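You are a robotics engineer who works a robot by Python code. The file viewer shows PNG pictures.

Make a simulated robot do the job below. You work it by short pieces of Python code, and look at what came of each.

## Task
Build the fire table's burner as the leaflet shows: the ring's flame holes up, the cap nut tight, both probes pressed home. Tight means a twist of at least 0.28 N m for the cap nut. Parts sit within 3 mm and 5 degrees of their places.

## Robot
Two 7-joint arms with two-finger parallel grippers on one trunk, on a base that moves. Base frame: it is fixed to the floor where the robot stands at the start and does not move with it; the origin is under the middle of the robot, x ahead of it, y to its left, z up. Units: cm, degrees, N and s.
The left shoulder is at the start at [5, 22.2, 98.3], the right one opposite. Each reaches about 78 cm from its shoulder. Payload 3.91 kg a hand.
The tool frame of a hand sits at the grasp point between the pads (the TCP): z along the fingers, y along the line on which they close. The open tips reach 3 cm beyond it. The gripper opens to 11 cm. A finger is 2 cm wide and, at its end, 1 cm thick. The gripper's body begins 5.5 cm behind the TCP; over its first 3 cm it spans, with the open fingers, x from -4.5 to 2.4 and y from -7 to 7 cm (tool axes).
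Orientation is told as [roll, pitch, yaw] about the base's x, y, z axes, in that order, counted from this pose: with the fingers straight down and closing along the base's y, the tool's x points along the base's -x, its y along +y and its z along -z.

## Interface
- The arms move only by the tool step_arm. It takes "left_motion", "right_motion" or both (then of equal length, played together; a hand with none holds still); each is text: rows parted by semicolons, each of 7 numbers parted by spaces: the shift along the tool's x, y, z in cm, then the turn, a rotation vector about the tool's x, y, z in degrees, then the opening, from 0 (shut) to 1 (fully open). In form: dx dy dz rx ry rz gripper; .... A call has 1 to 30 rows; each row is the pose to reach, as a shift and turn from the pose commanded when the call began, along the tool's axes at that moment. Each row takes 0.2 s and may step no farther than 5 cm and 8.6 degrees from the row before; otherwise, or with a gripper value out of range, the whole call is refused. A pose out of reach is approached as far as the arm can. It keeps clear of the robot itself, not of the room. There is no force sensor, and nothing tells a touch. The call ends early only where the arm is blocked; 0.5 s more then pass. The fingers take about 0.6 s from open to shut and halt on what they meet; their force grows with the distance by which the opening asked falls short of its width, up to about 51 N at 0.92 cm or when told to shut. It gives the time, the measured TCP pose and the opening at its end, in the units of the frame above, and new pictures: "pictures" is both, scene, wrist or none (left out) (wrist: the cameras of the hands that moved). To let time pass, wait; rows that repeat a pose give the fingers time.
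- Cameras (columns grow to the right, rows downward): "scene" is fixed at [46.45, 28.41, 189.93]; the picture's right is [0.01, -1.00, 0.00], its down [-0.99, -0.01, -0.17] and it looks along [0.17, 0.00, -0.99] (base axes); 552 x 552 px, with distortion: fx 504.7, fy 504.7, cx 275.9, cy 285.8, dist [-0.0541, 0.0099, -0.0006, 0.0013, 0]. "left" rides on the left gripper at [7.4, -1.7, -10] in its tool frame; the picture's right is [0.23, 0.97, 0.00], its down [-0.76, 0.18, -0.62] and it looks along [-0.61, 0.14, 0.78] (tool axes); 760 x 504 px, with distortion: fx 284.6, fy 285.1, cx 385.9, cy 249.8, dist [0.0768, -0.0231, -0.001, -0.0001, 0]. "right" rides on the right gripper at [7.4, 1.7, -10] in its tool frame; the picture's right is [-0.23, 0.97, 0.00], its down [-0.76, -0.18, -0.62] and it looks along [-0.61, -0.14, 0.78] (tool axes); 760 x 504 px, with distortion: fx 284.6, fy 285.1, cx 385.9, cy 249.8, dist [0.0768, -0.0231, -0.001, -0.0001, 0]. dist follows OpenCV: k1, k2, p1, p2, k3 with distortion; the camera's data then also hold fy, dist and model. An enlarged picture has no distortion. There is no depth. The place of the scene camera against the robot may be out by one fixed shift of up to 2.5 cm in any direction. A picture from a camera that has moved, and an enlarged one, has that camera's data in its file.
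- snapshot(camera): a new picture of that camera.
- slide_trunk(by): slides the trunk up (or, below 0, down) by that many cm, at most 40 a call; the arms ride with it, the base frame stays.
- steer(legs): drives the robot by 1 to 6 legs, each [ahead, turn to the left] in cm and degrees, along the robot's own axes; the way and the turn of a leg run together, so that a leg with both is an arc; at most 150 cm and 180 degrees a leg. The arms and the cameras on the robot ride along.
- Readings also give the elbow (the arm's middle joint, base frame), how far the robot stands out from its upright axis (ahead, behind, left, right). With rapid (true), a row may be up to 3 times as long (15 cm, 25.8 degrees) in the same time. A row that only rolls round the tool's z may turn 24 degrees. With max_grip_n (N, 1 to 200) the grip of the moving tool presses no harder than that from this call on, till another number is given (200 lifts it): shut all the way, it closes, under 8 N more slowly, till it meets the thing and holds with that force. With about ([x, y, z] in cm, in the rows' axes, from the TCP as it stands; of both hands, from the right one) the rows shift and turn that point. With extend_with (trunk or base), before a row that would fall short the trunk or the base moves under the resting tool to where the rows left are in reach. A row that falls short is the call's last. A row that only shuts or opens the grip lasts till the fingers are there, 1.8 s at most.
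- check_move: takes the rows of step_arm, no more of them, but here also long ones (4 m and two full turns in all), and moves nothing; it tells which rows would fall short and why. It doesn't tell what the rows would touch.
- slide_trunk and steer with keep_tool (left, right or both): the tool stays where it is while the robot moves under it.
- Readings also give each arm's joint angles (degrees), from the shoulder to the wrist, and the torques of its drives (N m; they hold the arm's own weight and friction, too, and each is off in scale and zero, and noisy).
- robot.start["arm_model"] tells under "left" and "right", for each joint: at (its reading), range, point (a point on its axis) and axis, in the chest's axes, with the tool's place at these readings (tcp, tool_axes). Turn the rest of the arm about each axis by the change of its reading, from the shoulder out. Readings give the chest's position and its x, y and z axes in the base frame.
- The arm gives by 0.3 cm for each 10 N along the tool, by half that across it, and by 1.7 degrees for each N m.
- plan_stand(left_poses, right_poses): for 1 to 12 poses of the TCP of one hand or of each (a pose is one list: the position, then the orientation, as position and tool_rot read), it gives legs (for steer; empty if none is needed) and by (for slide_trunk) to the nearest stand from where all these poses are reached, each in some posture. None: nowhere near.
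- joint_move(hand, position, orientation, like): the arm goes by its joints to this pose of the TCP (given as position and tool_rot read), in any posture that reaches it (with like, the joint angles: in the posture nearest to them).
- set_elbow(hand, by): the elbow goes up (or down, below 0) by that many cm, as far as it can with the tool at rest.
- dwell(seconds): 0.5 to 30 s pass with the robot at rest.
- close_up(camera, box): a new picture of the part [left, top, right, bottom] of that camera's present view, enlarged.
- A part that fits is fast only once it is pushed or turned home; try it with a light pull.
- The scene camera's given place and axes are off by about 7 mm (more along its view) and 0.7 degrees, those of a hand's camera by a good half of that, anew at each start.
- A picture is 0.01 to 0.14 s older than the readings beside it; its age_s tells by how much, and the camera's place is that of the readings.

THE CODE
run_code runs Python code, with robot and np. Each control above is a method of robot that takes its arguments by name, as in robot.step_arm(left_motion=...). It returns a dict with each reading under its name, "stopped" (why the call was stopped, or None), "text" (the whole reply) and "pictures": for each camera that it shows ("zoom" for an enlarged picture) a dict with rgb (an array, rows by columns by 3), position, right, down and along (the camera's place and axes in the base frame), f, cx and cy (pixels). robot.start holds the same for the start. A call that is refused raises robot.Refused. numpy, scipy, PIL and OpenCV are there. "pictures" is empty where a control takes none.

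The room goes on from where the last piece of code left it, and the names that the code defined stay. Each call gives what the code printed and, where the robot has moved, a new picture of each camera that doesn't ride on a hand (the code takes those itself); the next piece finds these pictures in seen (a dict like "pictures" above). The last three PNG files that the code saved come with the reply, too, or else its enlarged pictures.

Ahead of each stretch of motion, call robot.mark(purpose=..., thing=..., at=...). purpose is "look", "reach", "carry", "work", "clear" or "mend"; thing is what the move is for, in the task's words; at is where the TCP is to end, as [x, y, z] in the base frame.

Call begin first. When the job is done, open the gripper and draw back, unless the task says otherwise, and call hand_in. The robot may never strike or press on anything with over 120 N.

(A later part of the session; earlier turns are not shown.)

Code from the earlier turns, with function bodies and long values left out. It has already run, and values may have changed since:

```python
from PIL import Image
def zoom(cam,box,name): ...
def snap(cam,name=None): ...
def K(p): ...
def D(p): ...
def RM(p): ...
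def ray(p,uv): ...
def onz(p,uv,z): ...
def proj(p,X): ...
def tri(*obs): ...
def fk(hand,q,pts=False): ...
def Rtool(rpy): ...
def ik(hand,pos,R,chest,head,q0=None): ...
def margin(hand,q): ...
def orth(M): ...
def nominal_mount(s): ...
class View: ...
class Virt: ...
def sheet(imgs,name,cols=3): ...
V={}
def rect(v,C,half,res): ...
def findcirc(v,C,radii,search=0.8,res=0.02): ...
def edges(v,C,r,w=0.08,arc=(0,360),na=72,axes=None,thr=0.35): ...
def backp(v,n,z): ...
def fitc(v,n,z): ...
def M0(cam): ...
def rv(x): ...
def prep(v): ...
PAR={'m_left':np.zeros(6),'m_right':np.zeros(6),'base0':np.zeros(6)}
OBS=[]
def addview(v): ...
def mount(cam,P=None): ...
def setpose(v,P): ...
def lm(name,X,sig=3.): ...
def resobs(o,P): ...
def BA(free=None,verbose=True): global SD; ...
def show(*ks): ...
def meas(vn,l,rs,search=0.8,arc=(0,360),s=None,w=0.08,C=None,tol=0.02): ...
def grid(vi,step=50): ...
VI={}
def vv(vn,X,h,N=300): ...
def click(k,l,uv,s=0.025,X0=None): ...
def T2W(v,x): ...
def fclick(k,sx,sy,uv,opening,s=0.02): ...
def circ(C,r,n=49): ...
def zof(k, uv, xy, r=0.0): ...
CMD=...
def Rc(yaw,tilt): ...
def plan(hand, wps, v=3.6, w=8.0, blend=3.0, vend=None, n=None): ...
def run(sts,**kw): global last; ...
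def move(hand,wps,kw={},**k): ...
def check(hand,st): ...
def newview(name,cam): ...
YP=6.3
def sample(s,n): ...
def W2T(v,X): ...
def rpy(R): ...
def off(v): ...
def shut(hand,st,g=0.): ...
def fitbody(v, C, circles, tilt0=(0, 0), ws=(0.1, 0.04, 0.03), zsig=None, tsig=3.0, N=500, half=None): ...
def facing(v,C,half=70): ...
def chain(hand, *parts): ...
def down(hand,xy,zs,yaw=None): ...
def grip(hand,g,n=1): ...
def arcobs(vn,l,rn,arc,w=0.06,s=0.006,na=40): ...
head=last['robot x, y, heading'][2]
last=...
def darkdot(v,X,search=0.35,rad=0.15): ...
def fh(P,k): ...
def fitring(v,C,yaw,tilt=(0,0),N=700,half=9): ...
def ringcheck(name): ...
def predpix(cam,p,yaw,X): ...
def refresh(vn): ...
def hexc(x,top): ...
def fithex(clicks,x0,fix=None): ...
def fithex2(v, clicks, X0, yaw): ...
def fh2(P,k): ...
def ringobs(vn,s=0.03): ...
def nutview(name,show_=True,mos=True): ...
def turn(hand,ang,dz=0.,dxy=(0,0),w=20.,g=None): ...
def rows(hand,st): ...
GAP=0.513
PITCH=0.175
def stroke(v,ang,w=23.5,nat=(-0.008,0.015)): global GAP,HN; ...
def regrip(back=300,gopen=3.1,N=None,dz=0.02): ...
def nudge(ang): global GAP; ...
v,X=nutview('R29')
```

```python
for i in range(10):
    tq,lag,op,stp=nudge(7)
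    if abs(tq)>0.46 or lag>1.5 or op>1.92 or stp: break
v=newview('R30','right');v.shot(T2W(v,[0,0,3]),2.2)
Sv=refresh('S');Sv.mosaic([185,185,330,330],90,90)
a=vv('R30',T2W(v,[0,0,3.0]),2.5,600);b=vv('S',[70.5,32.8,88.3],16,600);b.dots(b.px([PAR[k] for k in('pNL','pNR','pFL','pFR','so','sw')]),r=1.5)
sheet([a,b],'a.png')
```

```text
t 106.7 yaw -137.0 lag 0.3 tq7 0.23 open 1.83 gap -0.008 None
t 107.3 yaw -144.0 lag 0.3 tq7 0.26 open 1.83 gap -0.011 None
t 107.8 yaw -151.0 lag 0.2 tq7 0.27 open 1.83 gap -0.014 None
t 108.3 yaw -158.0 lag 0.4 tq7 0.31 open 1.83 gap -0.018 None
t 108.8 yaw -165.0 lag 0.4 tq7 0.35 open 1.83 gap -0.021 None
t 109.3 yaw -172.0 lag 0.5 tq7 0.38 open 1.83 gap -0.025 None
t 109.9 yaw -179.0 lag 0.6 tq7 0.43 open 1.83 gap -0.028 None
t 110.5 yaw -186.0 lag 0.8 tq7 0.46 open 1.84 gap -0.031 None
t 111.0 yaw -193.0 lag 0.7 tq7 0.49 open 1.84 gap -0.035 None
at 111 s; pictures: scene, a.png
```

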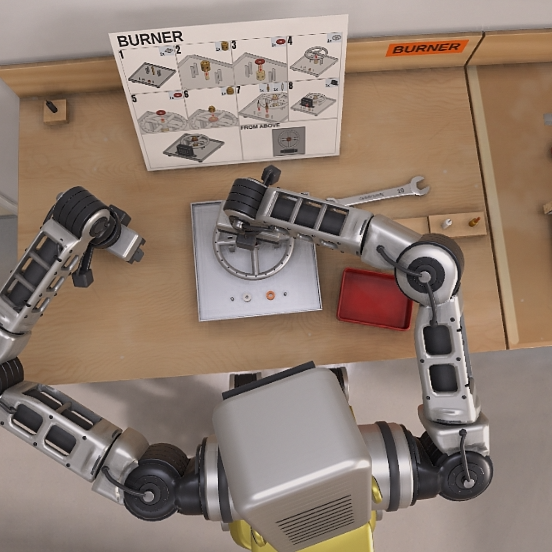

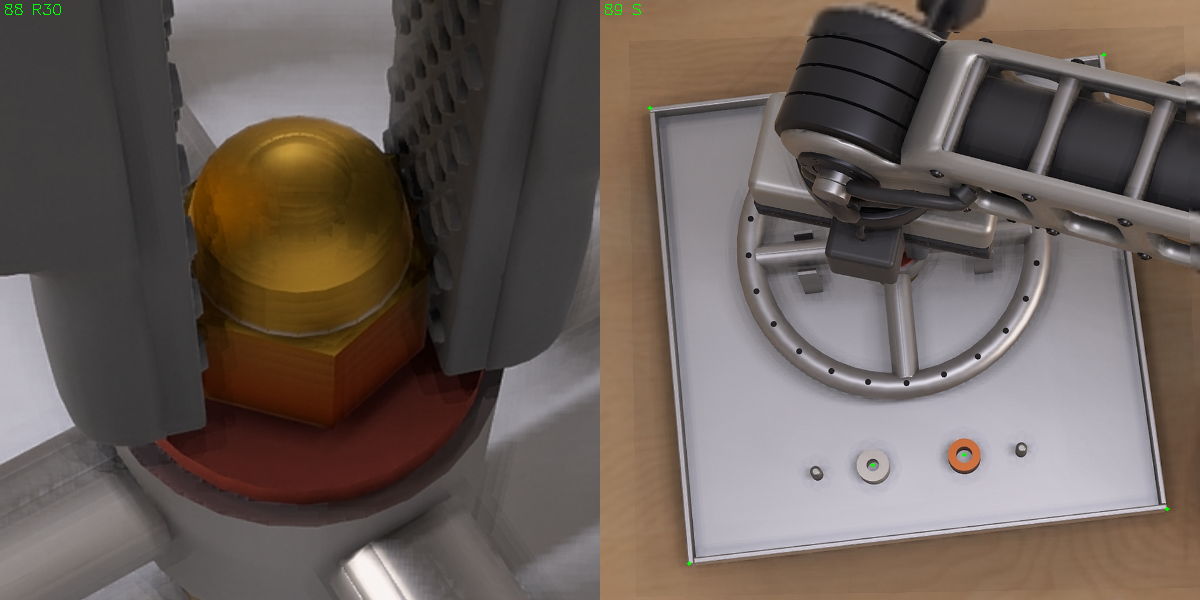

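```python
tq,lag,op,stp=nudge(15)
v=newview('R31','right');v.mosaic([215,0,555,200],170,112);v.shot(T2W(v,[0,0,3]),2.2)
Sv=refresh('S');Sv.mosaic([185,185,330,330],90,90)
for l in('so','sw'):
    C=findcirc(Sv,PAR[l],[.85],.3);n=edges(Sv,C,.85,.05);print(l,fitc(Sv,n,C[2])[0]-PAR[l])
Q=[]
for k in range(24):
    X=fh2(PAR,k);n=darkdot(Sv,X)
    if n is not None:
        a_=backp(Sv,n[None],X[2])[0]-PAR['hub2'];Q.append((np.degrees(np.arctan2(a_[1],a_[0]))-15*k+180)%360-180)
print('ring yaw',np.round(Q,1))
a=vv('R31',T2W(v,[0,0,3.0]),2.5,600)
ims=[a,vv('R1',[77.6,-6.9,88.5],3,600),vv('R1',[78.1,-12.5,88.5],3,600)]
sheet(ims,'a.png')
```

```text
t 111.7 yaw -208.0 lag 0.7 tq7 0.54 open 1.85 gap -0.042 None
so [0.023 0.015 0.   ]
sw [-0.001 -0.     0.   ]
ring yaw [5.4 5.4 5.4 5.4 5.4 5.4 5.4 5.4 5.3 5.3 5.3 5.3 5.3 3.9 6.7]
at 112 s; pictures: scene, a.png
```

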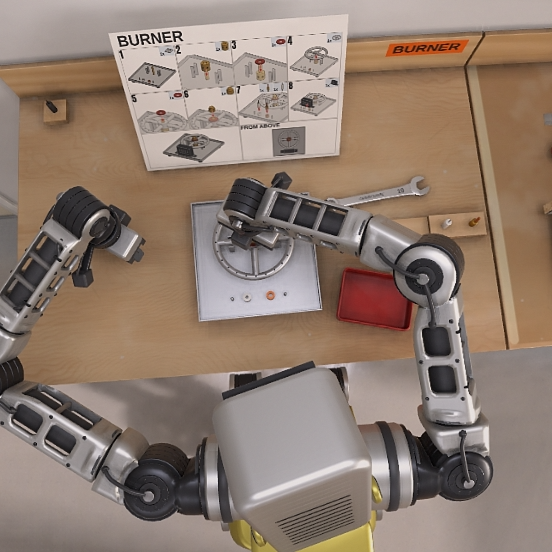

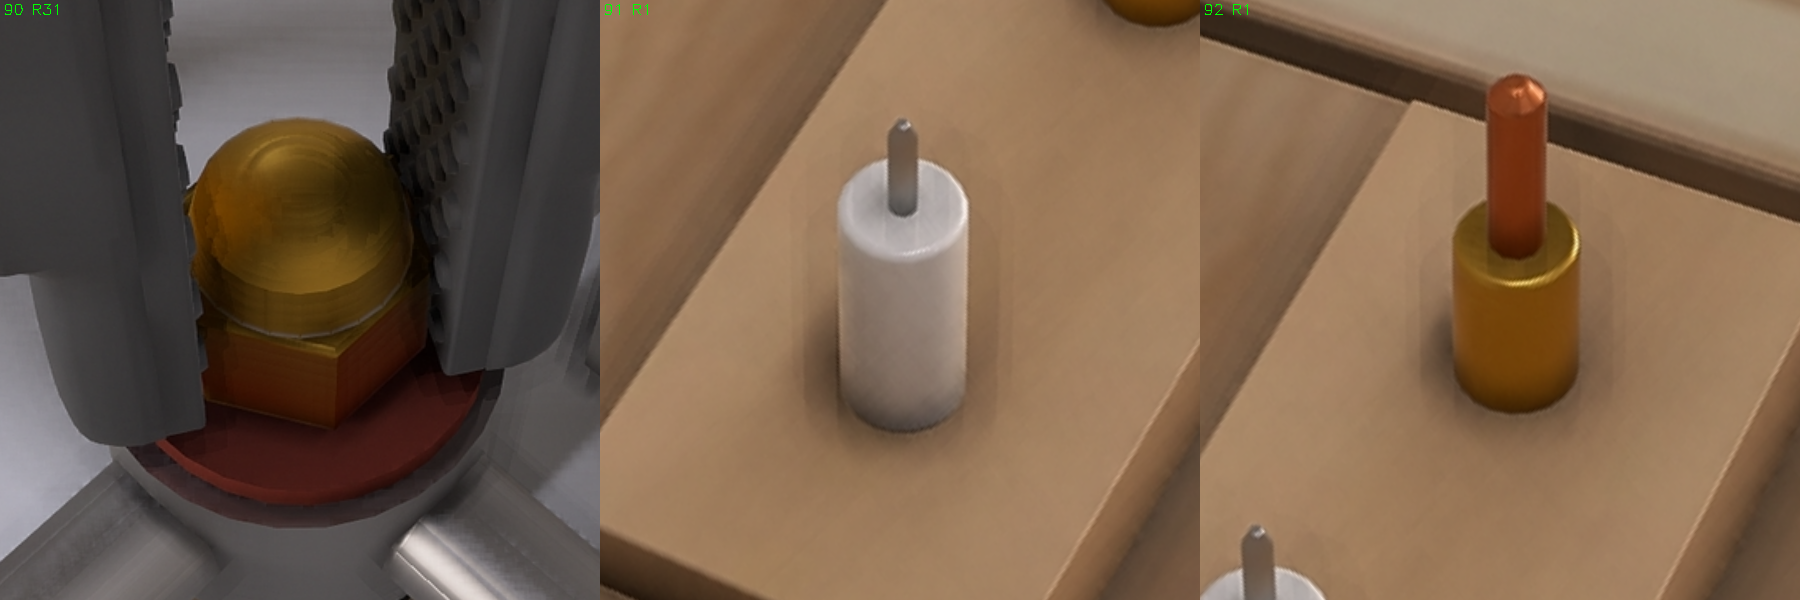

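```python
Sv=V['S'];Sv.shot([77.6,-6.9,88.5],4);Sv.shot([78.1,-12.5,88.5],4)
ims=[vv('S',[77.6,-6.9,88.5],3,600),vv('S',[78.1,-12.5,88.5],3,600),vv('R2',[77.4,-6.9,87.5],2,600)];sheet(ims,'a.png')
```

```text
at 112 s; pictures: a.png
```

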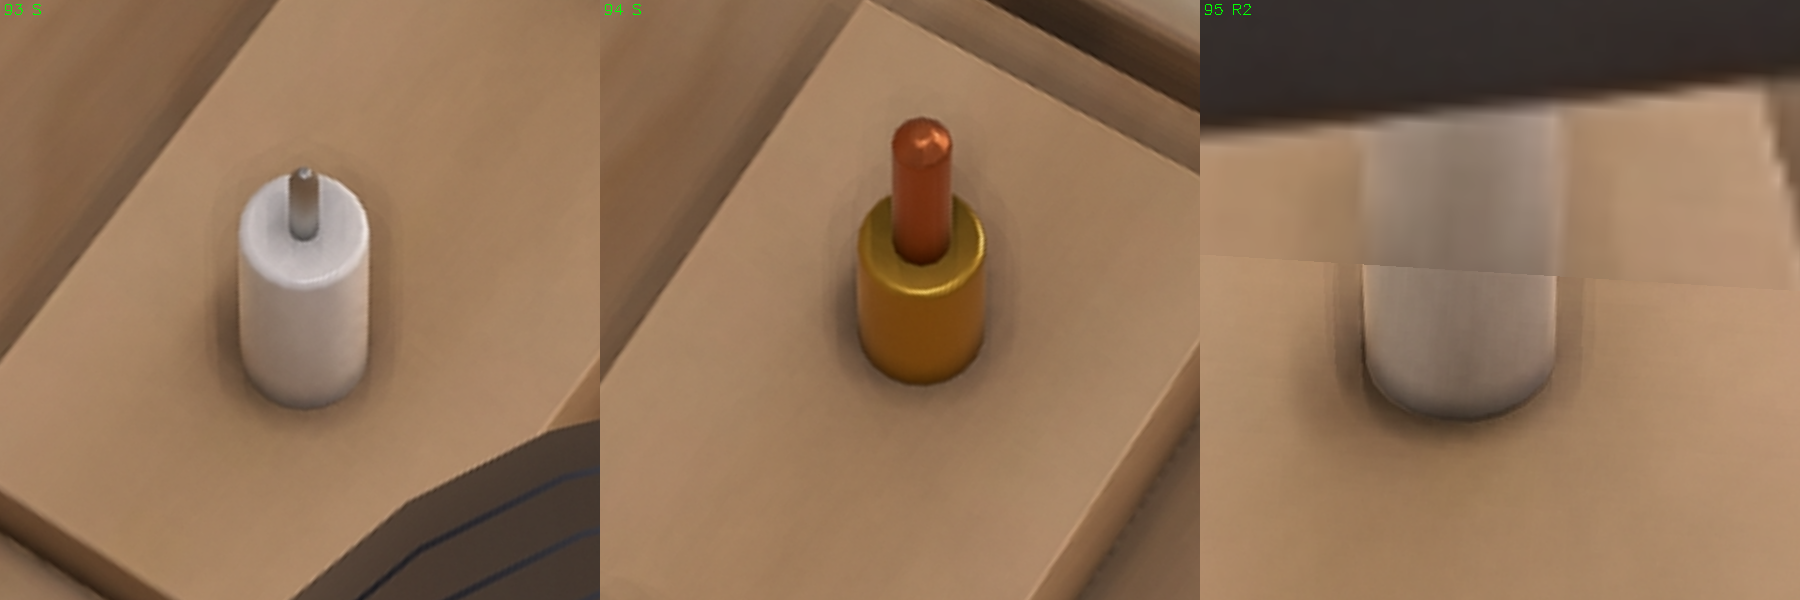

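```python
def rayk(k,uv):
    vi=VI[k];d=vi.v.R@np.r_[vi.n(np.array(uv,float)%vi.N)[0],1];return vi.v.p,d/np.linalg.norm(d)
def trik(*obs):
    A=np.zeros((3,3));b=np.zeros(3);rs=[]
    for k,uv in obs:
        o,d=rayk(k,uv);M=np.eye(3)-np.outer(d,d);A+=M;b+=M@o;rs.append((o,M))
    X=np.linalg.solve(A,b);return X,[round(float(np.linalg.norm(M@(X-o))),3) for o,M in rs]
zb=(PAR['b2F'][2]+PAR['b2N'][2])/2;print('block top',zb,PAR['b2F'],PAR['b2N'])
def footxy(k,uv,z,r):
    o,d=rayk(k,uv);X=o+d*(z-o[2])/d[2];h=d[:2]/np.linalg.norm(d[:2]);return X[:2]+h*r
for k,uv in[(91,(903,431)),(93,(304,408)),(95,(1460,421))]: print('white foot',footxy(k,uv,zb,.63))
for k,uv in[(92,(1516,412)),(94,(921,385))]: print('brass foot',footxy(k,uv,zb,.63))
print(trik((91,(903,205)),(93,(304,227))),trik((91,(903,122)),(93,(304,172))))
print(trik((92,(1516,237)),(94,(921,240))),trik((92,(1517,85)),(94,(921,135))))
PW=np.mean([footxy(k,uv,zb,.63) for k,uv in[(91,(903,431)),(93,(304,408)),(95,(1460,421))]],0);PO=np.mean([footxy(k,uv,zb,.63) for k,uv in[(92,(1516,412)),(94,(921,385))]],0)
print(PW,PO,'white top',zof(91,(903,205),PW),zof(93,(304,227),PW),'tip',zof(91,(903,122),PW),'brass top',zof(92,(1516,237),PO),zof(94,(921,240),PO),'tip',zof(92,(1517,85),PO))
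chest=np.array(last['chest position']);qr=np.array(last['right_joint angles'])
for y in(-20,-40): 
    for P in(PW,PO): print(y,ik('right',[P[0],P[1],90.5],Rtool([0,0,y]),chest,head,[106,50,-120,94,-80,72,-104])[0].round())
for y in (6,-20): print(ik('right',[61.6,34.2,93],Rtool([0,0,y]),chest,head,[106,0,-100,94,-80,72,-104])[0].round())
```

```text
block top 86.76249734427216 [79.886 -3.897 86.762] [74.928 -4.341 86.763]
white foot [77.705 -7.124]
white foot [77.709 -7.095]
white foot [77.673 -7.13 ]
brass foot [ 78.241 -13.111]
brass foot [ 78.244 -13.062]
(array([77.689, -7.08 , 89.809]), [0.008, 0.008]) (array([77.666, -7.048, 91.177]), [0.005, 0.005])
(array([ 78.201, -13.007,  88.895]), [0.008, 0.008]) (array([ 78.213, -13.027,  91.118]), [0.014, 0.014])
[77.696 -7.116] [ 78.242 -13.086] white top 89.76084629486101 89.7459638856374 tip 91.08130721665509 brass top 88.78937167789795 88.72753590086094 tip 91.04159479543907
-20 [ 108.   56. -120.   89.  -80.   75. -126.]
-20 [ 108.   61. -120.   83.  -80.   77. -137.]
-40 [ 108.   56. -121.   89.  -79.   75. -107.]
-40 [ 108.   61. -121.   83.  -79.   76. -117.]
[ 105.   -1. -104.   95.  -76.   75.  -90.]
[ 107.   -2. -106.   95.  -74.   73.  -64.]
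at 112 s; pictures: none, as the robot has not moved
```

```python
robot.mark(purpose="clear",thing="cap nut",at=[72.8,33.05,100])
run({'right':grip('right',3.0)})
robot.mark(purpose="reach",thing="brass probe (leaflet step 7)",at=[float(PO[0]),float(PO[1]),90.25])
PO=np.array([78.23,-13.06]);PW=np.array([77.69,-7.11])
p0=CMD['right']['p'];t=np.r_[PO,zb+0.5+3.0]+[0.03,0.05,0.0]
st=plan('right',[(np.r_[p0[:2],100.5],None,None),(np.r_[t[:2],99],-20,2.7),(t,None,None)],blend=2.5,v=3.4,w=14)
print(len(st));check('right',st)
run({'right':st})
v=newview('R32','right');Image.fromarray(v.base['rgb']).save('r.png')
v.shot(np.r_[PO,88.7],2.6);v.shot(np.r_[PW,88.7],2.6);v.shot(PAR['b2N'],1.2);v.shot(PAR['b2F'],1.2)
a=vv('R32',np.r_[PO,88.7],2.8,700);b=vv('R32',np.r_[PW,88.7],2.8,700)
a.dots(a.px(circ(np.r_[PO,zb],.64,16)),(0,255,255));a.dots(a.px(circ(np.r_[PO,zb+2],.64,16)),(0,255,255))
b.dots(b.px(circ(np.r_[PW,zb],.64,16)),(0,255,255));b.dots(b.px(circ(np.r_[PW,zb+3],.64,16)),(0,255,255))
sheet([a,b],'a.png')
```

```text
right 1 rows t 112.2 cmd [  72.79   33.05   96.13 -208.  ] read [72.68, 33.05, 96.03] [0.0, 0.0, 152.2] open 3.03 
   q [113.3, -4.5, -117.3, 71.0, -57.2, 72.7, 96.9] tq [12.7, 2.2, 4.59, -2.94, 0.05, 0.02, 0.05]
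20
every row is in reach
Traceback (most recent call last):
  File "code70", line 9, in <module>
    run({'right':st})
    ~~~^^^^^^^^^^^^^^
  File "code22", line 35, in run
    r=robot.step_arm(**{h+'_motion':rows(h,s) for h,s in sts.items()},pictures='none',**kw);last=r
Refused: row 3 steps farther than a row can; nothing moved
at 112 s; pictures: scene
```

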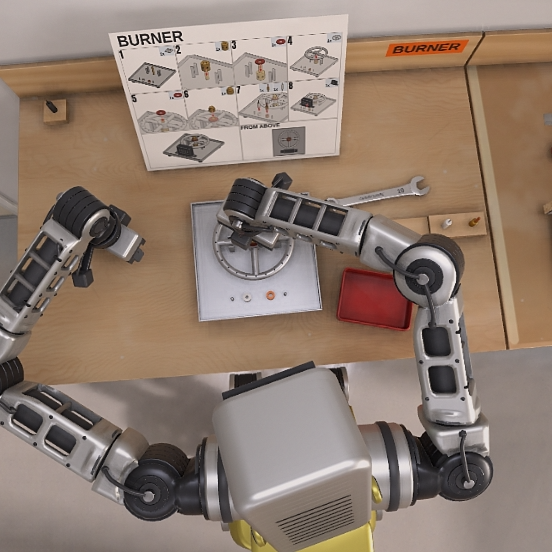

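```python
st=plan('right',[(np.r_[p0[:2],100.5],-192,None),(np.r_[t[:2],99],-55,2.7),(t+[0,0,3],-35,None),(t,None,None)],blend=2.5,v=3.4,w=8.4)
print(len(st),np.abs(np.diff(st[:,3])).max());check('right',st)
run({'right':st})
v=newview('R32','right');Image.fromarray(v.base['rgb']).save('r.png')
v.shot(np.r_[PO,88.7],2.6);v.shot(np.r_[PW,88.7],2.6);v.shot(PAR['b2N'],1.2);v.shot(PAR['b2F'],1.2)
a=vv('R32',np.r_[PO,88.7],2.8,700);b=vv('R32',np.r_[PW,88.7],2.8,700)
a.dots(a.px(circ(np.r_[PO,zb],.64,16)),(0,255,255));a.dots(a.px(circ(np.r_[PO,zb+2],.64,16)),(0,255,255))
b.dots(b.px(circ(np.r_[PW,zb],.64,16)),(0,255,255));b.dots(b.px(circ(np.r_[PW,zb+3],.64,16)),(0,255,255))
sheet([a,b],'a.png')
```

```text
24 8.26681591093029
every row is in reach
right 24 rows t 117.5 cmd [ 78.26 -13.01  90.26 -35.  ] read [78.23, -13.06, 90.36] [-0.1, -0.1, -34.9] open 2.78 
   q [102.4, 61.9, -113.2, 83.4, -82.8, 78.5, -121.0] tq [9.94, -2.17, 6.1, -0.99, 0.14, -0.05, 0.03]
at 117 s; pictures: scene, r.png, a.png
```

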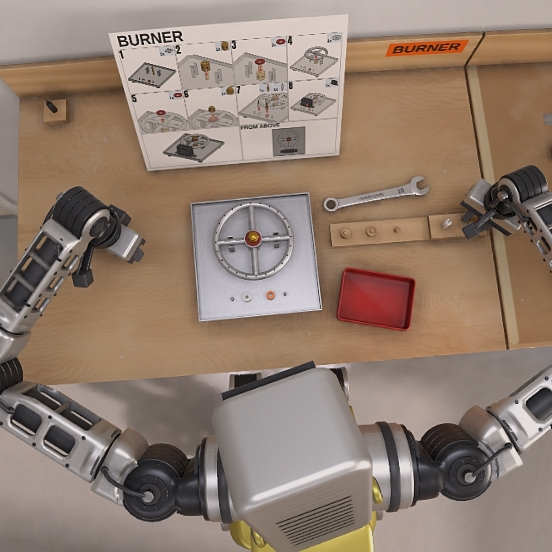

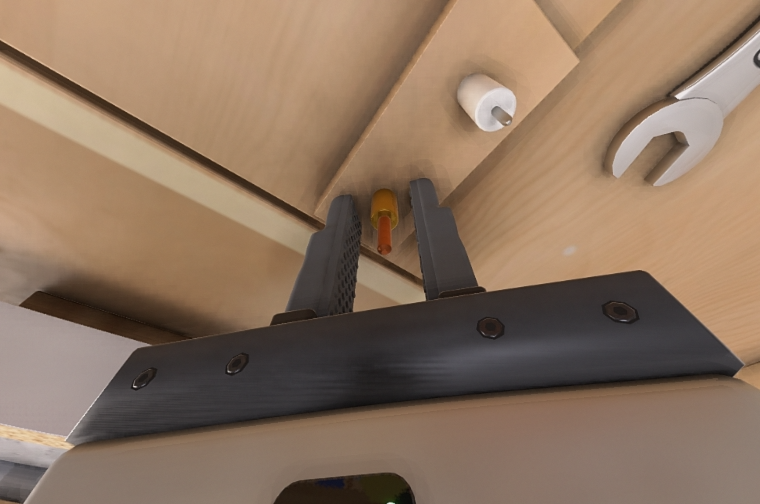

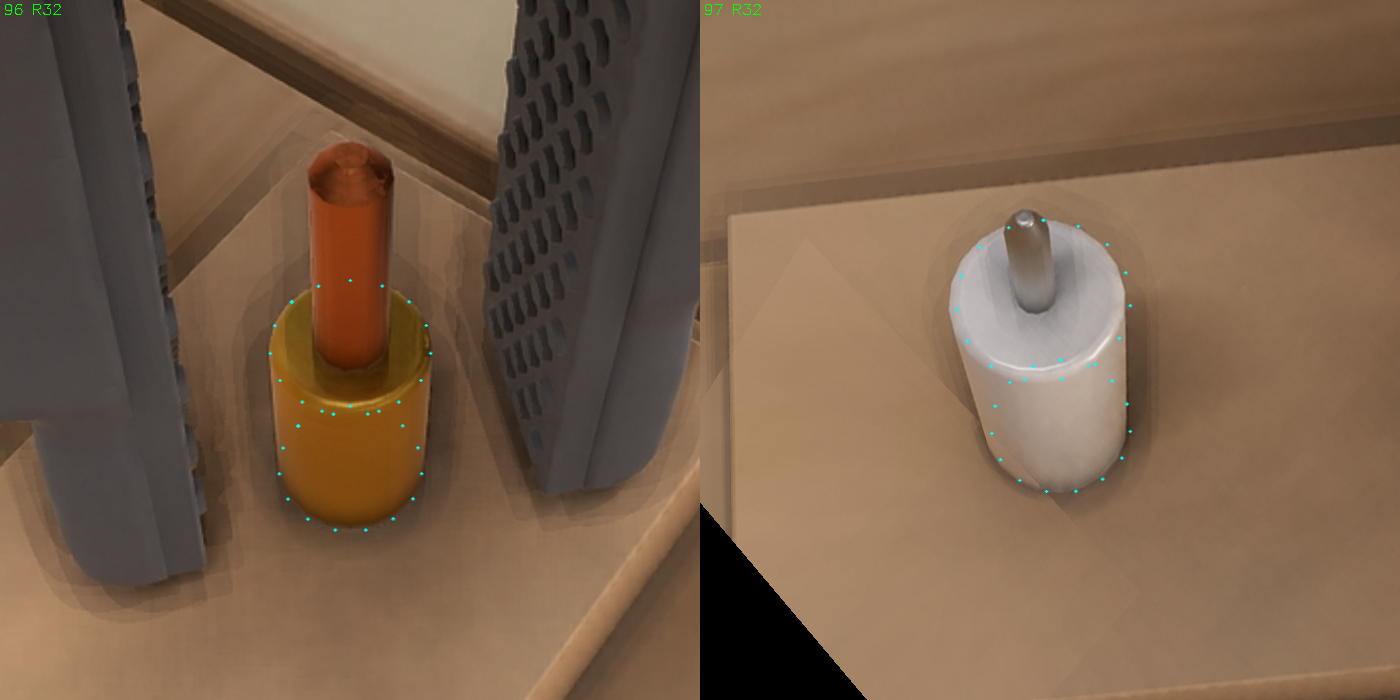

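```python
run({'right':grip('right',0)},max_grip_n=40)
v=newview('R33','right');v.shot(np.r_[PO,88.7],2.6);a=vv('R33',T2W(v,[0,0,1.6]),2.8,600)
robot.mark(purpose="carry",thing="brass probe into the orange socket",at=[float(PAR['so'][0]),float(PAR['so'][1]),92.2])
p0=CMD['right']['p'];t=PAR['so']+[0,0,3.5+2.1]+[0.0,0.02,0]
st=chain('right',([(p0+[0,0,2.4],None,None)],dict(v=1.2)))
st=plan('right',[(p0+[0,0,8.5],None,None),(np.r_[t[:2],98],YP,None),(t,None,None)],blend=3.5,v=3.0)
run({'right':st})
v=newview('R34','right');Image.fromarray(v.base['rgb']).save('r.png')
v.shot(T2W(v,[0,0,2]),2.8);v.shot(PAR['so'],1.4);v.shot(PAR['sw'],1.4);v.mosaic([200,60,560,280],130,86)
vl=refresh('L7');vl.shot(PAR['so']+[0,0,1.3],2.5);vl.shot(PAR['sw'],1.4);vl.shot(PAR['so'],1.4)
Sv=refresh('S');Sv.shot(PAR['so']+[0,0,1.3],4)
sheet([a,vv('R34',T2W(v,[0,0,3.2]),3.2,600),vv('L7',PAR['so']+[0,0,1.5],2.5,600),vv('S',PAR['so']+[0,0,1.5],3,600)],'a.png',2)
```

```text
right 1 rows t 118.5 cmd [ 78.26 -13.01  90.26 -35.  ] read [78.24, -13.06, 90.36] [-0.1, -0.2, -34.9] open 1.13 
   q [102.4, 61.9, -113.2, 83.4, -82.8, 78.5, -121.0] tq [10.31, -1.78, 5.91, -0.71, 0.08, 0.04, 0.0]
right 21 rows t 123.1 cmd [62.14 29.48 94.31  6.3 ] read [62.12, 29.51, 94.14] [-0.1, -0.1, 6.3] open 1.16 
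   q [105.1, 8.1, -102.6, 102.8, -77.5, 77.0, -90.4] tq [10.86, 1.05, 5.92, -1.38, 0.05, 0.03, 0.02]
at 123 s; pictures: scene, r.png, a.png
```

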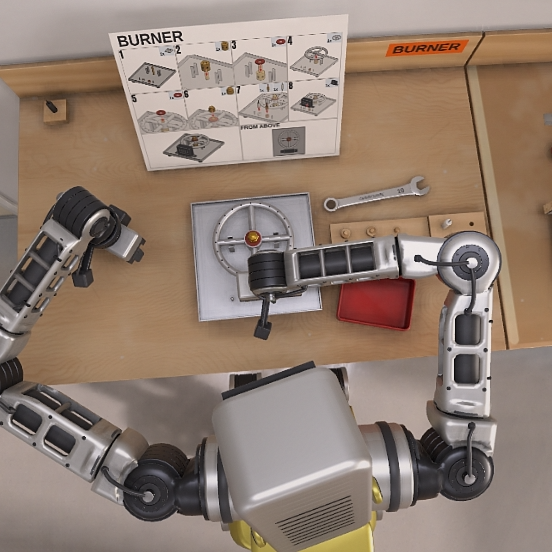

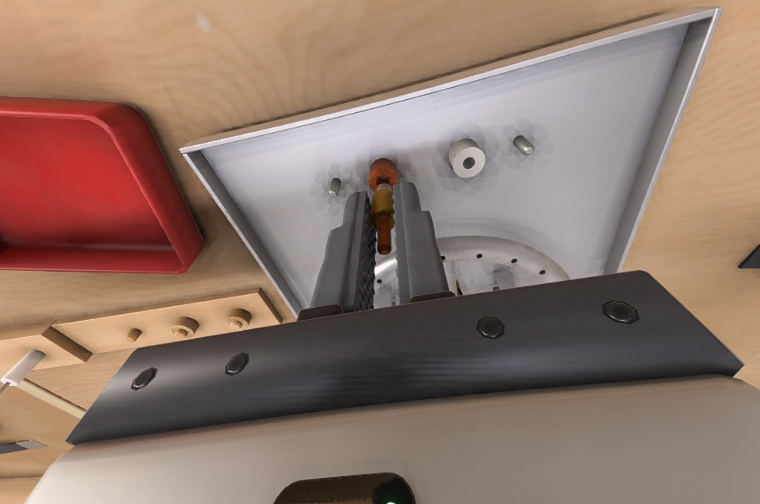

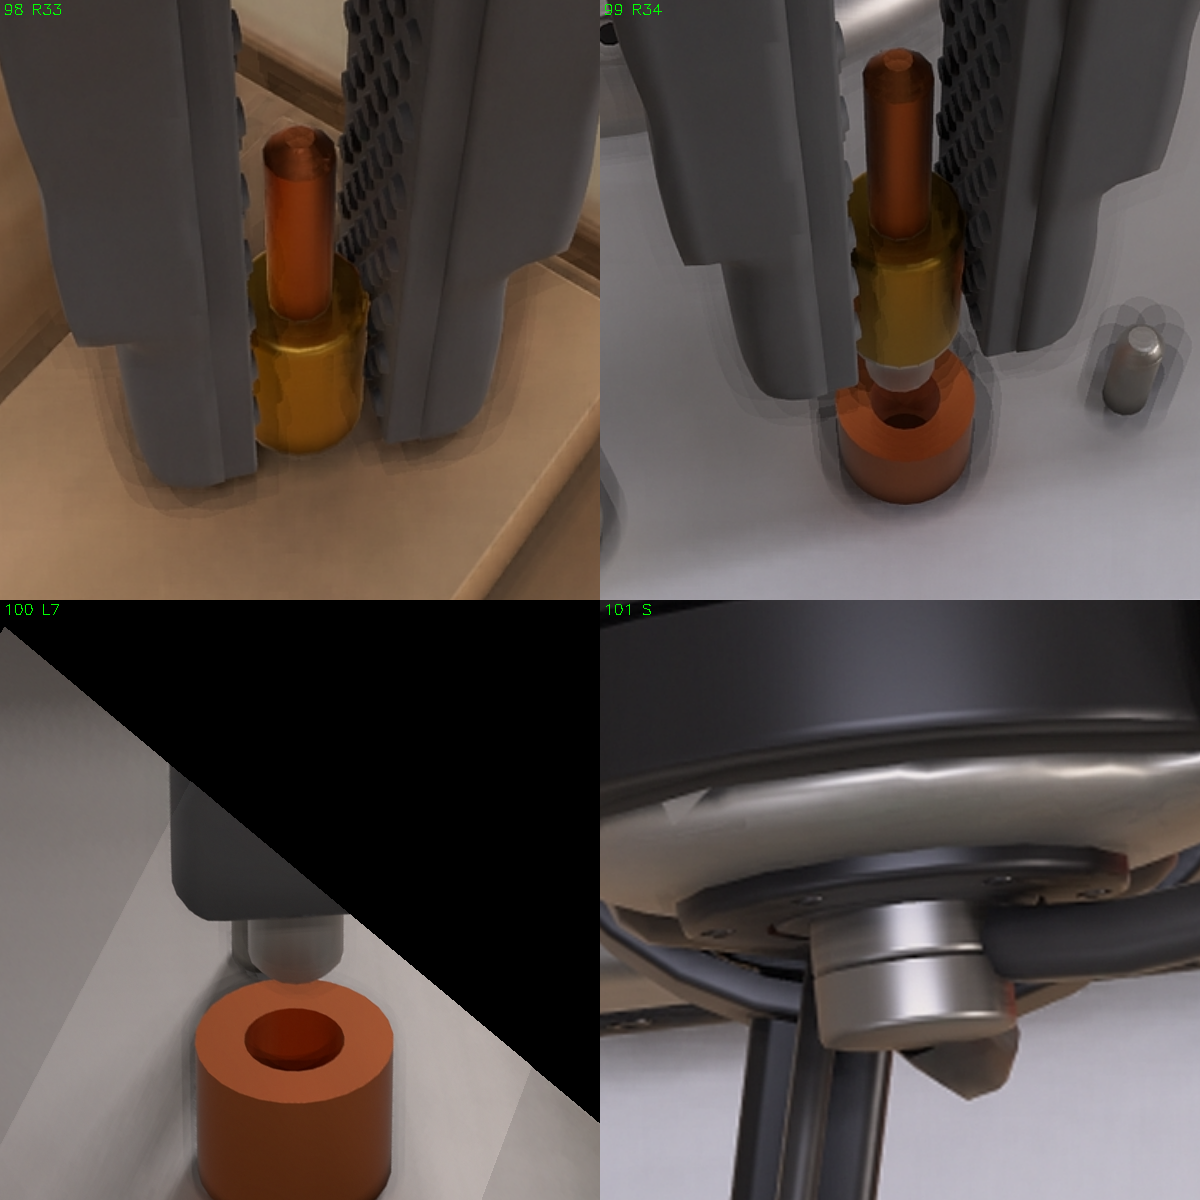

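```python
v=V['R34'];meas('R34','sw',['r_s','r_sw'],.3);BA({'v_R34'});a=facing(v,PAR['so'],0)[0]
arcobs('R34','so','r_s',(a-95,a+95));BA({'v_R34'});print(off(v),rpy(v.Rt))
# left camera: refit its present pose (the trunk may have crept)
OBS[:]=[o for o in OBS if o['v']!='L7']
meas('L7','sw',['r_s','r_sw'],.3);meas('L7','so',['r_s','r_so'],.3);BA({'v_L7'})
a=vv('R34',PAR['so']+[0,0,.9],1.2,600);b=vv('L7',PAR['so']+[0,0,.9],1.2,600)
for vi in(a,b):
    vi.line([PAR['so'],PAR['so']+[0,0,3]],(0,255,255));vi.dots(vi.px(circ(PAR['so'],.425,16)),(0,255,255))
sheet([a,b],'a.png');print(T2W(v,[0,0.01,4.5])-PAR['so'])
```

```text
R34 sw [([61.62, 34.29], np.float64(0.844), 57), ([61.62, 34.29], np.float64(0.326), 70)]
cost 1.4 n 2 bad []
R34 so shift [0.001 0.006] 39
cost 1.7 n 3 bad []
[-0.013 -0.04   0.047] [-0.148 -0.113  6.311]
L7 sw [([61.67, 34.22], np.float64(0.847), 55), ([61.67, 34.22], np.float64(0.327), 72)]
L7 so [([62.2, 29.45], np.float64(0.847), 66), ([62.2, 29.45], np.float64(0.427), 72)]
cost 2.5 n 4 bad []
[0.022 0.059 1.053]
at 123 s; pictures: a.png
```

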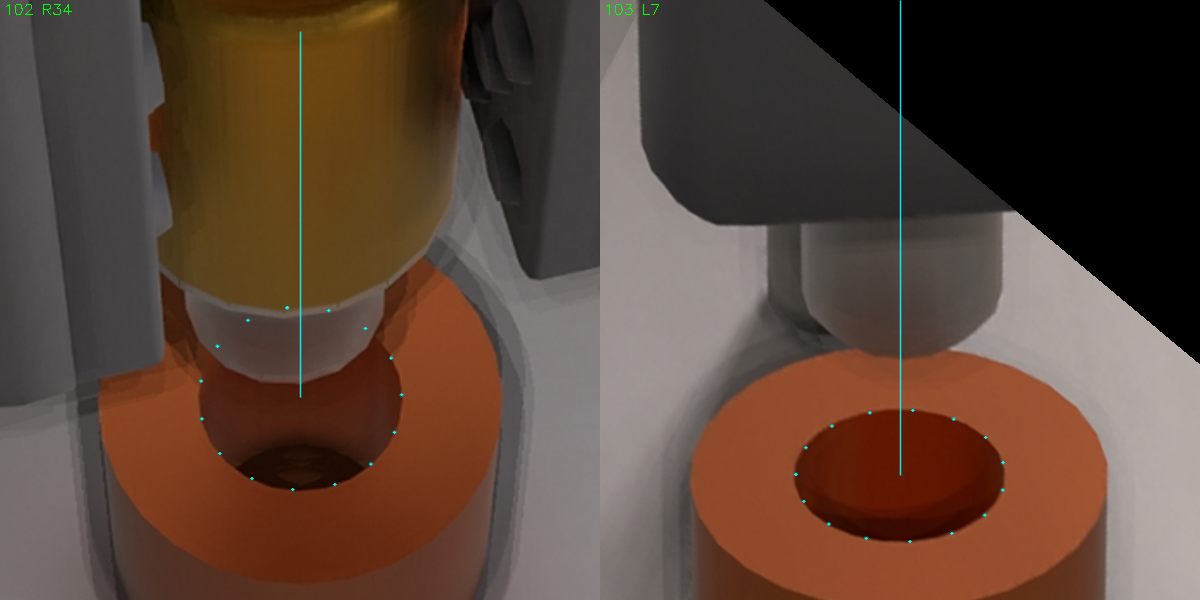

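```python
def sockview(name,l,other,hb=3.5):
    v=newview(name,'right');v.shot(T2W(v,[0,0,2.2]),2.8);v.shot(PAR[other],1.4);v.shot(PAR['pNL'],1.2);v.shot(PAR['pNR'],1.2)
    if other=='sw': meas(name,'sw',['r_s','r_sw'],.3)
    else: a=facing(v,PAR['so'],0)[0];arcobs(name,'so','r_s',(a-90,a+90),w=0.15)
    BA({'v_'+name},False);a=facing(v,PAR[l],0)[0];arcobs(name,l,'r_s',(a-80,a+80));BA({'v_'+name},False)
    print(name,'body foot above socket',T2W(v,[0,0,hb])-PAR[l],'cmd-actual',off(v),rpy(v.Rt))
    vl=refresh('L7');vl.shot(PAR[l]+[0,0,.5],2)
    a=vv(name,T2W(v,[0,0,2.0]),2.8,600);b=vv('L7',PAR[l]+[0,0,.3],1.5,600);b.dots(b.px(circ(PAR[l],.64,24)),(0,255,255))
    sheet([a,b],'a.png');return v
p0=CMD['right']['p'];xy=p0[:2]+[0.005,-0.06];zseat=p0[2]-2.05
robot.mark(purpose="work",thing="press the brass probe home",at=[float(PAR['so'][0]),float(PAR['so'][1]),92.2])
run({'right':down('right',xy,zseat+np.array([1.7,1.35,1.0,0.6,0.2,-0.1,-0.3,-0.3]))})
v=sockview('R35','so','sw')
```

```text
right 8 rows t 124.8 cmd [62.15 29.42 91.96  6.3 ] read [62.07, 29.48, 92.18] [0.0, -0.1, 6.2] open 1.16 
   q [103.0, 7.9, -104.4, 103.0, -80.0, 75.1, -89.7] tq [9.94, 1.2, 4.61, -0.57, 0.24, 0.16, -0.01]
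R35 sw [([61.6, 34.23], np.float64(0.847), 59), ([61.6, 34.23], np.float64(0.327), 71)]
R35 so shift [-0.001 -0.005] 28
R35 body foot above socket [ 0.034 -0.014 -0.005] cmd-actual [-0.023 -0.027 -0.245] [-0.038 -0.1    6.257]
at 125 s; pictures: scene, a.png
```

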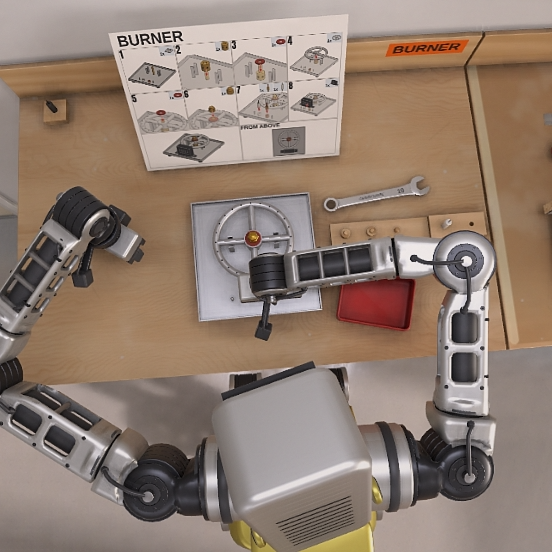

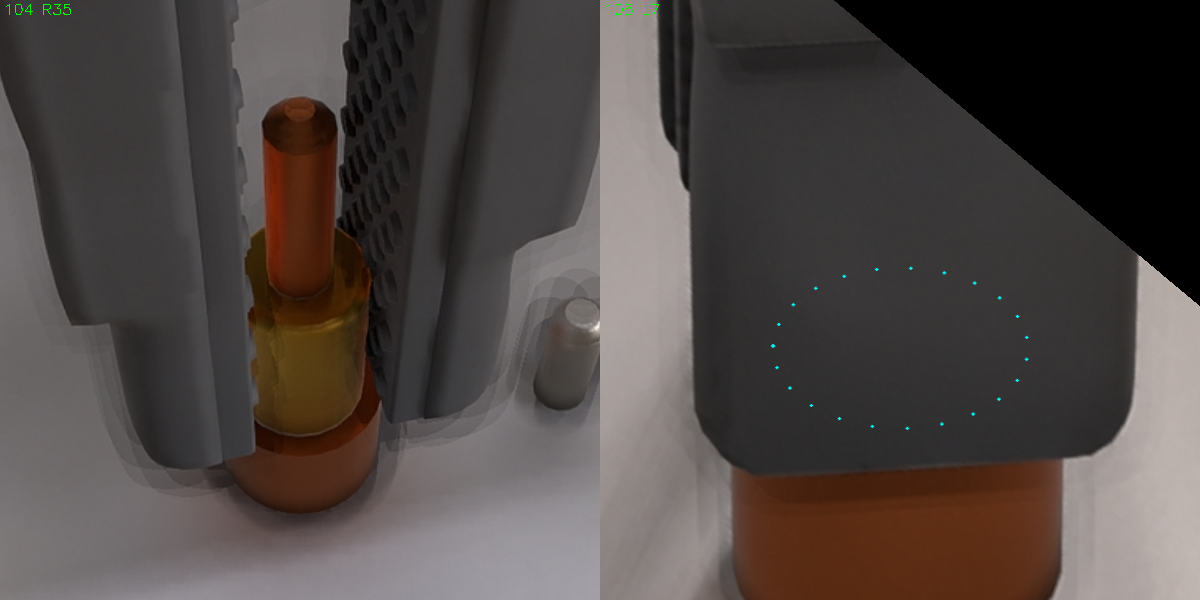

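```python
p0=CMD['right']['p']
run({'right':down('right',p0[:2],p0[2]-np.array([0.25,0.5,0.5]))})
v=sockview('R36','so','sw')
ims=[]
for k in('R35','R36'):
    vi=vv(k,PAR['so']+[0,0,.2],1.1,600);vi.dots(vi.px(circ(PAR['so'],.62,24)),(0,255,255));ims.append(vi)
sheet(ims,'b.png')
```

```text
right 3 rows t 125.5 cmd [62.15 29.42 91.46  6.3 ] read [62.07, 29.48, 92.18] [-0.1, -0.2, 6.2] open 1.16 
   q [103.0, 7.8, -104.4, 102.9, -80.1, 75.2, -89.6] tq [6.1, -1.03, 2.02, 0.04, 0.22, -0.54, 0.01]
R36 sw [([61.6, 34.22], np.float64(0.847), 58), ([61.6, 34.22], np.float64(0.327), 72)]
R36 so shift [ 0.003 -0.005] 29
R36 body foot above socket [ 0.035 -0.013 -0.003] cmd-actual [-0.017 -0.032 -0.747] [-0.092 -0.196  6.193]
at 126 s; pictures: scene, a.png, b.png
```

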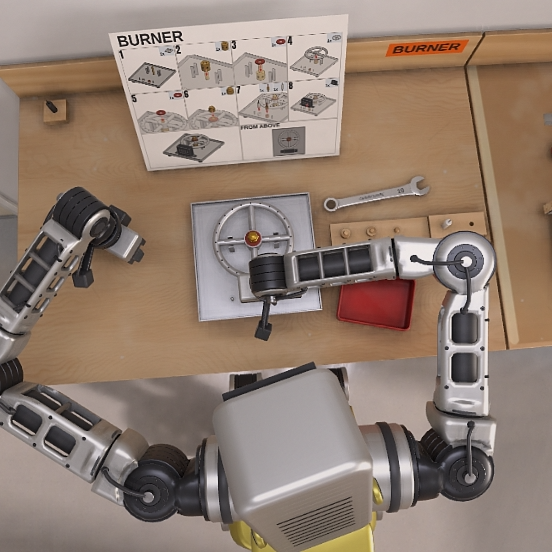

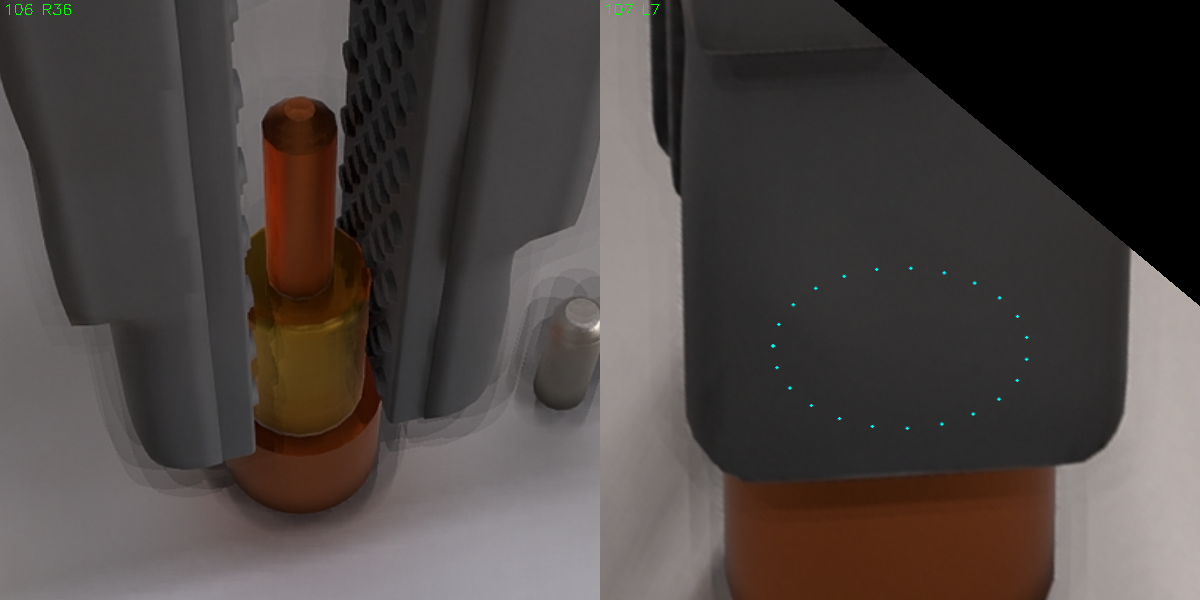

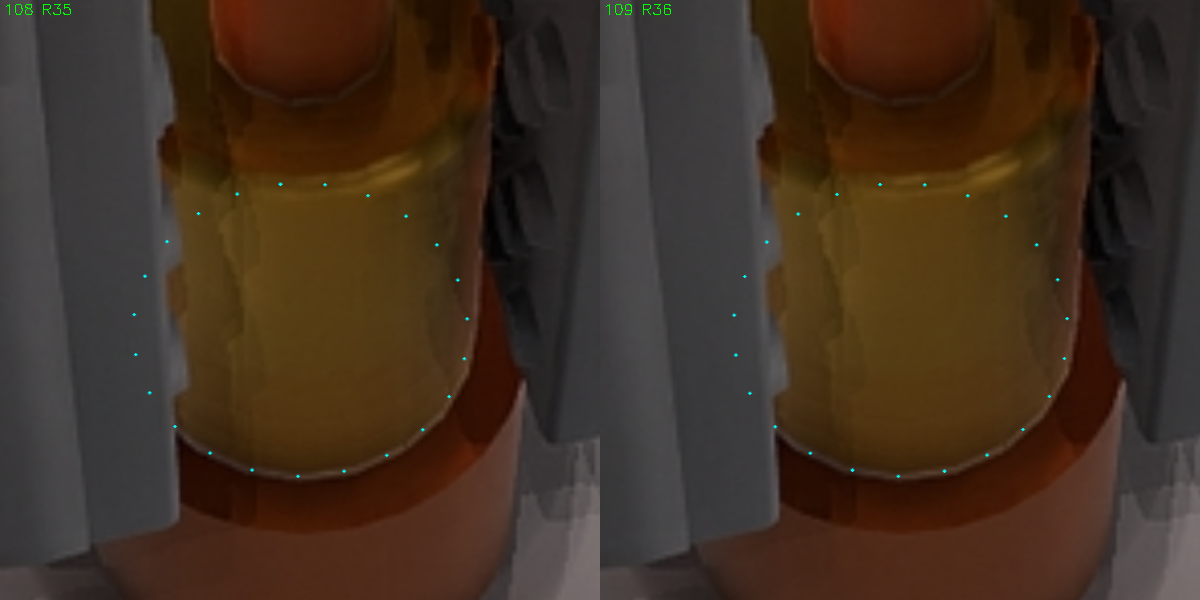

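```python
p0=CMD['right']['p']
run({'right':down('right',p0[:2],p0[2]+np.array([0.5,0.89,0.89]))})
v=sockview('R37','so','sw')
```

```text
right 3 rows t 126.2 cmd [62.15 29.42 92.35  6.3 ] read [62.08, 29.48, 92.18] [-0.1, -0.1, 6.2] open 1.16 
   q [103.0, 7.9, -104.3, 103.0, -80.0, 75.3, -89.6] tq [11.3, 1.45, 6.63, -1.05, -0.02, -0.05, -0.02]
R37 sw [([61.61, 34.22], np.float64(0.847), 59), ([61.61, 34.22], np.float64(0.327), 71)]
R37 so shift [ 0.001 -0.004] 28
R37 body foot above socket [ 0.034 -0.015 -0.001] cmd-actual [-0.024 -0.032  0.141] [-0.117 -0.08   6.228]
at 126 s; pictures: scene, a.png
```

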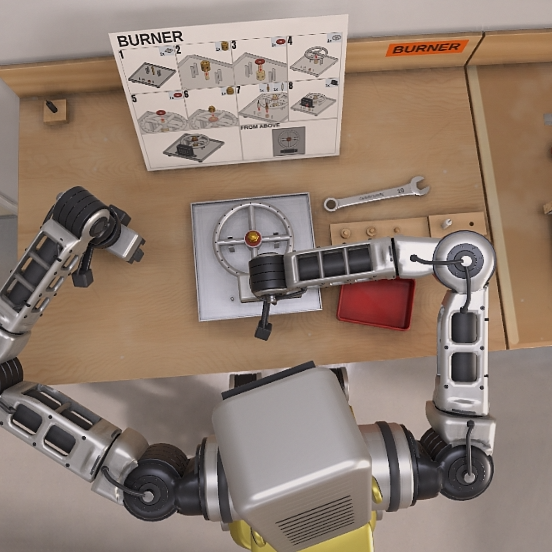

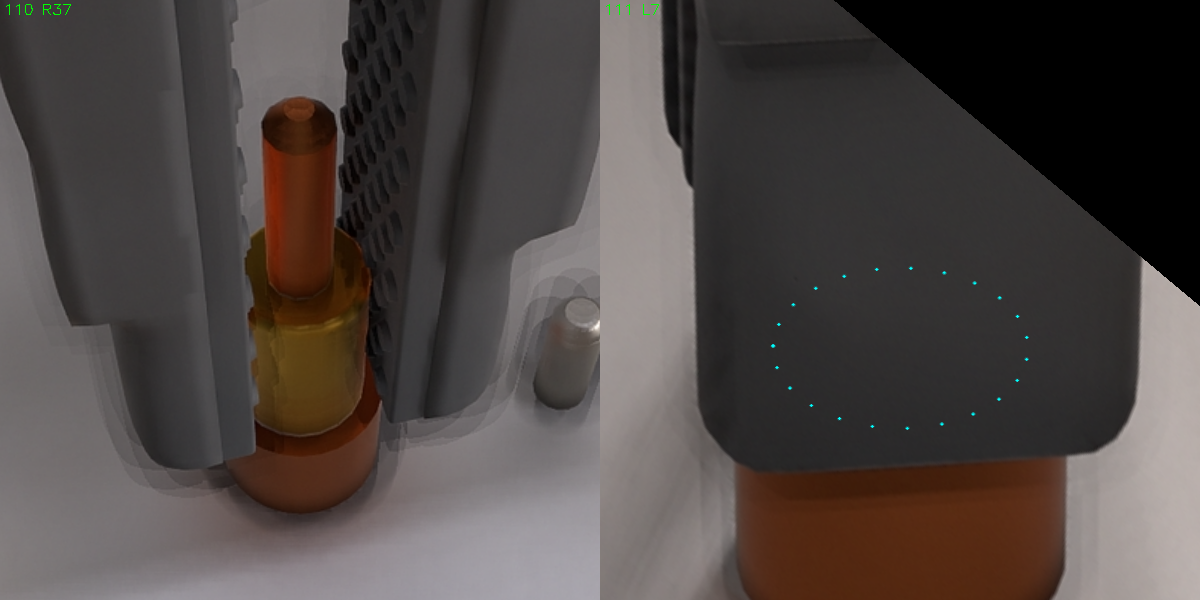

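```python
robot.mark(purpose="clear",thing="brass probe",at=[62.15,29.42,98])
run({'right':grip('right',2.7)})
robot.mark(purpose="reach",thing="white probe (leaflet step 7)",at=[float(PW[0]),float(PW[1]),90.3])
p0=CMD['right']['p'];t=np.r_[PW,zb+0.55+3.0]+[0.03,0.05,0.0]
st=plan('right',[(np.r_[p0[:2],99.5],None,None),(np.r_[t[:2],98],None,None),(t,None,None)],blend=3,v=3.4)
check('right',st);run({'right':st})
v=newview('R38','right');Image.fromarray(v.base['rgb']).save('r.png')
v.shot(np.r_[PW,88.7],2.8);v.shot(PAR['b2N'],1.2)
b=vv('R38',np.r_[PW,88.7],2.8,700)
b.dots(b.px(circ(np.r_[PW,zb],.62,16)),(0,255,255));b.dots(b.px(circ(np.r_[PW,zb+3],.62,16)),(0,255,255))
vl=refresh('L7');vl.shot(PAR['so']+[0,0,.5],2.5);vl.shot(PAR['stud'],3)
sheet([b,vv('L7',PAR['so']+[0,0,.5],2,700),vv('L7',PAR['stud'],2.5,700)],'a.png')
```

```text
right 1 rows t 126.8 cmd [62.15 29.42 92.35  6.3 ] read [62.08, 29.36, 92.42] [-0.1, -0.1, 6.2] open 2.64 
   q [103.2, 7.9, -104.1, 103.0, -79.8, 75.4, -89.7] tq [11.0, 1.18, 5.86, -1.23, 0.13, 0.09, -0.05]
every row is in reach
right 18 rows t 130.8 cmd [77.72 -7.06 90.31  6.3 ] read [77.52, -7.24, 90.3] [-0.1, -0.1, 6.2] open 2.64 
   q [100.4, 58.2, -109.5, 89.8, -84.5, 79.4, -151.7] tq [10.31, -0.73, 6.06, -0.28, 0.01, -0.05, 0.0]
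at 131 s; pictures: scene, r.png
```

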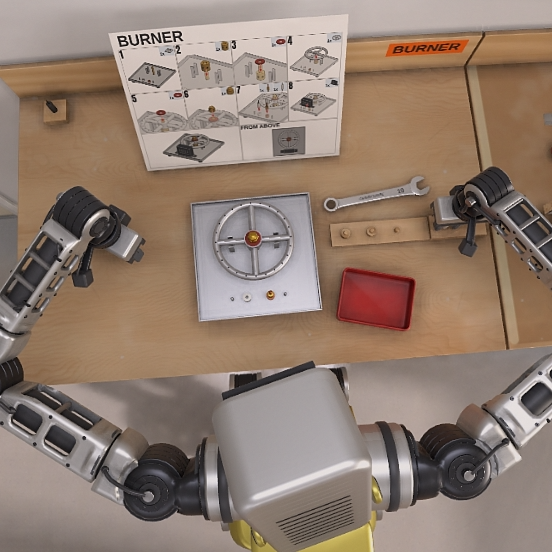

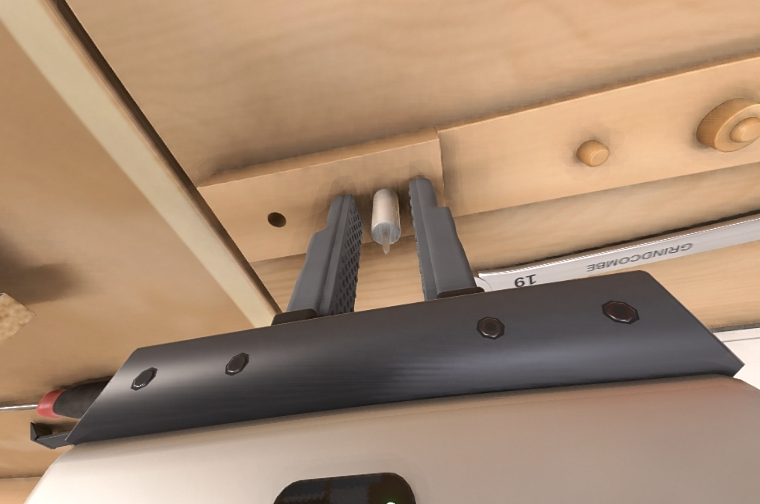

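```python
c_=vv('R38',PAR['b2N'],1.,700);c_.dots(c_.px(PAR['b2N']),r=2)
sheet([b,c_,vv('L7',PAR['so']+[0,0,.5],2,700),vv('L7',PAR['stud'],2.5,700)],'a.png',2)
print(W2T(v,np.r_[PW,zb]))
```

```text
[-0.115  0.057  3.57 ]
at 131 s; pictures: a.png
```

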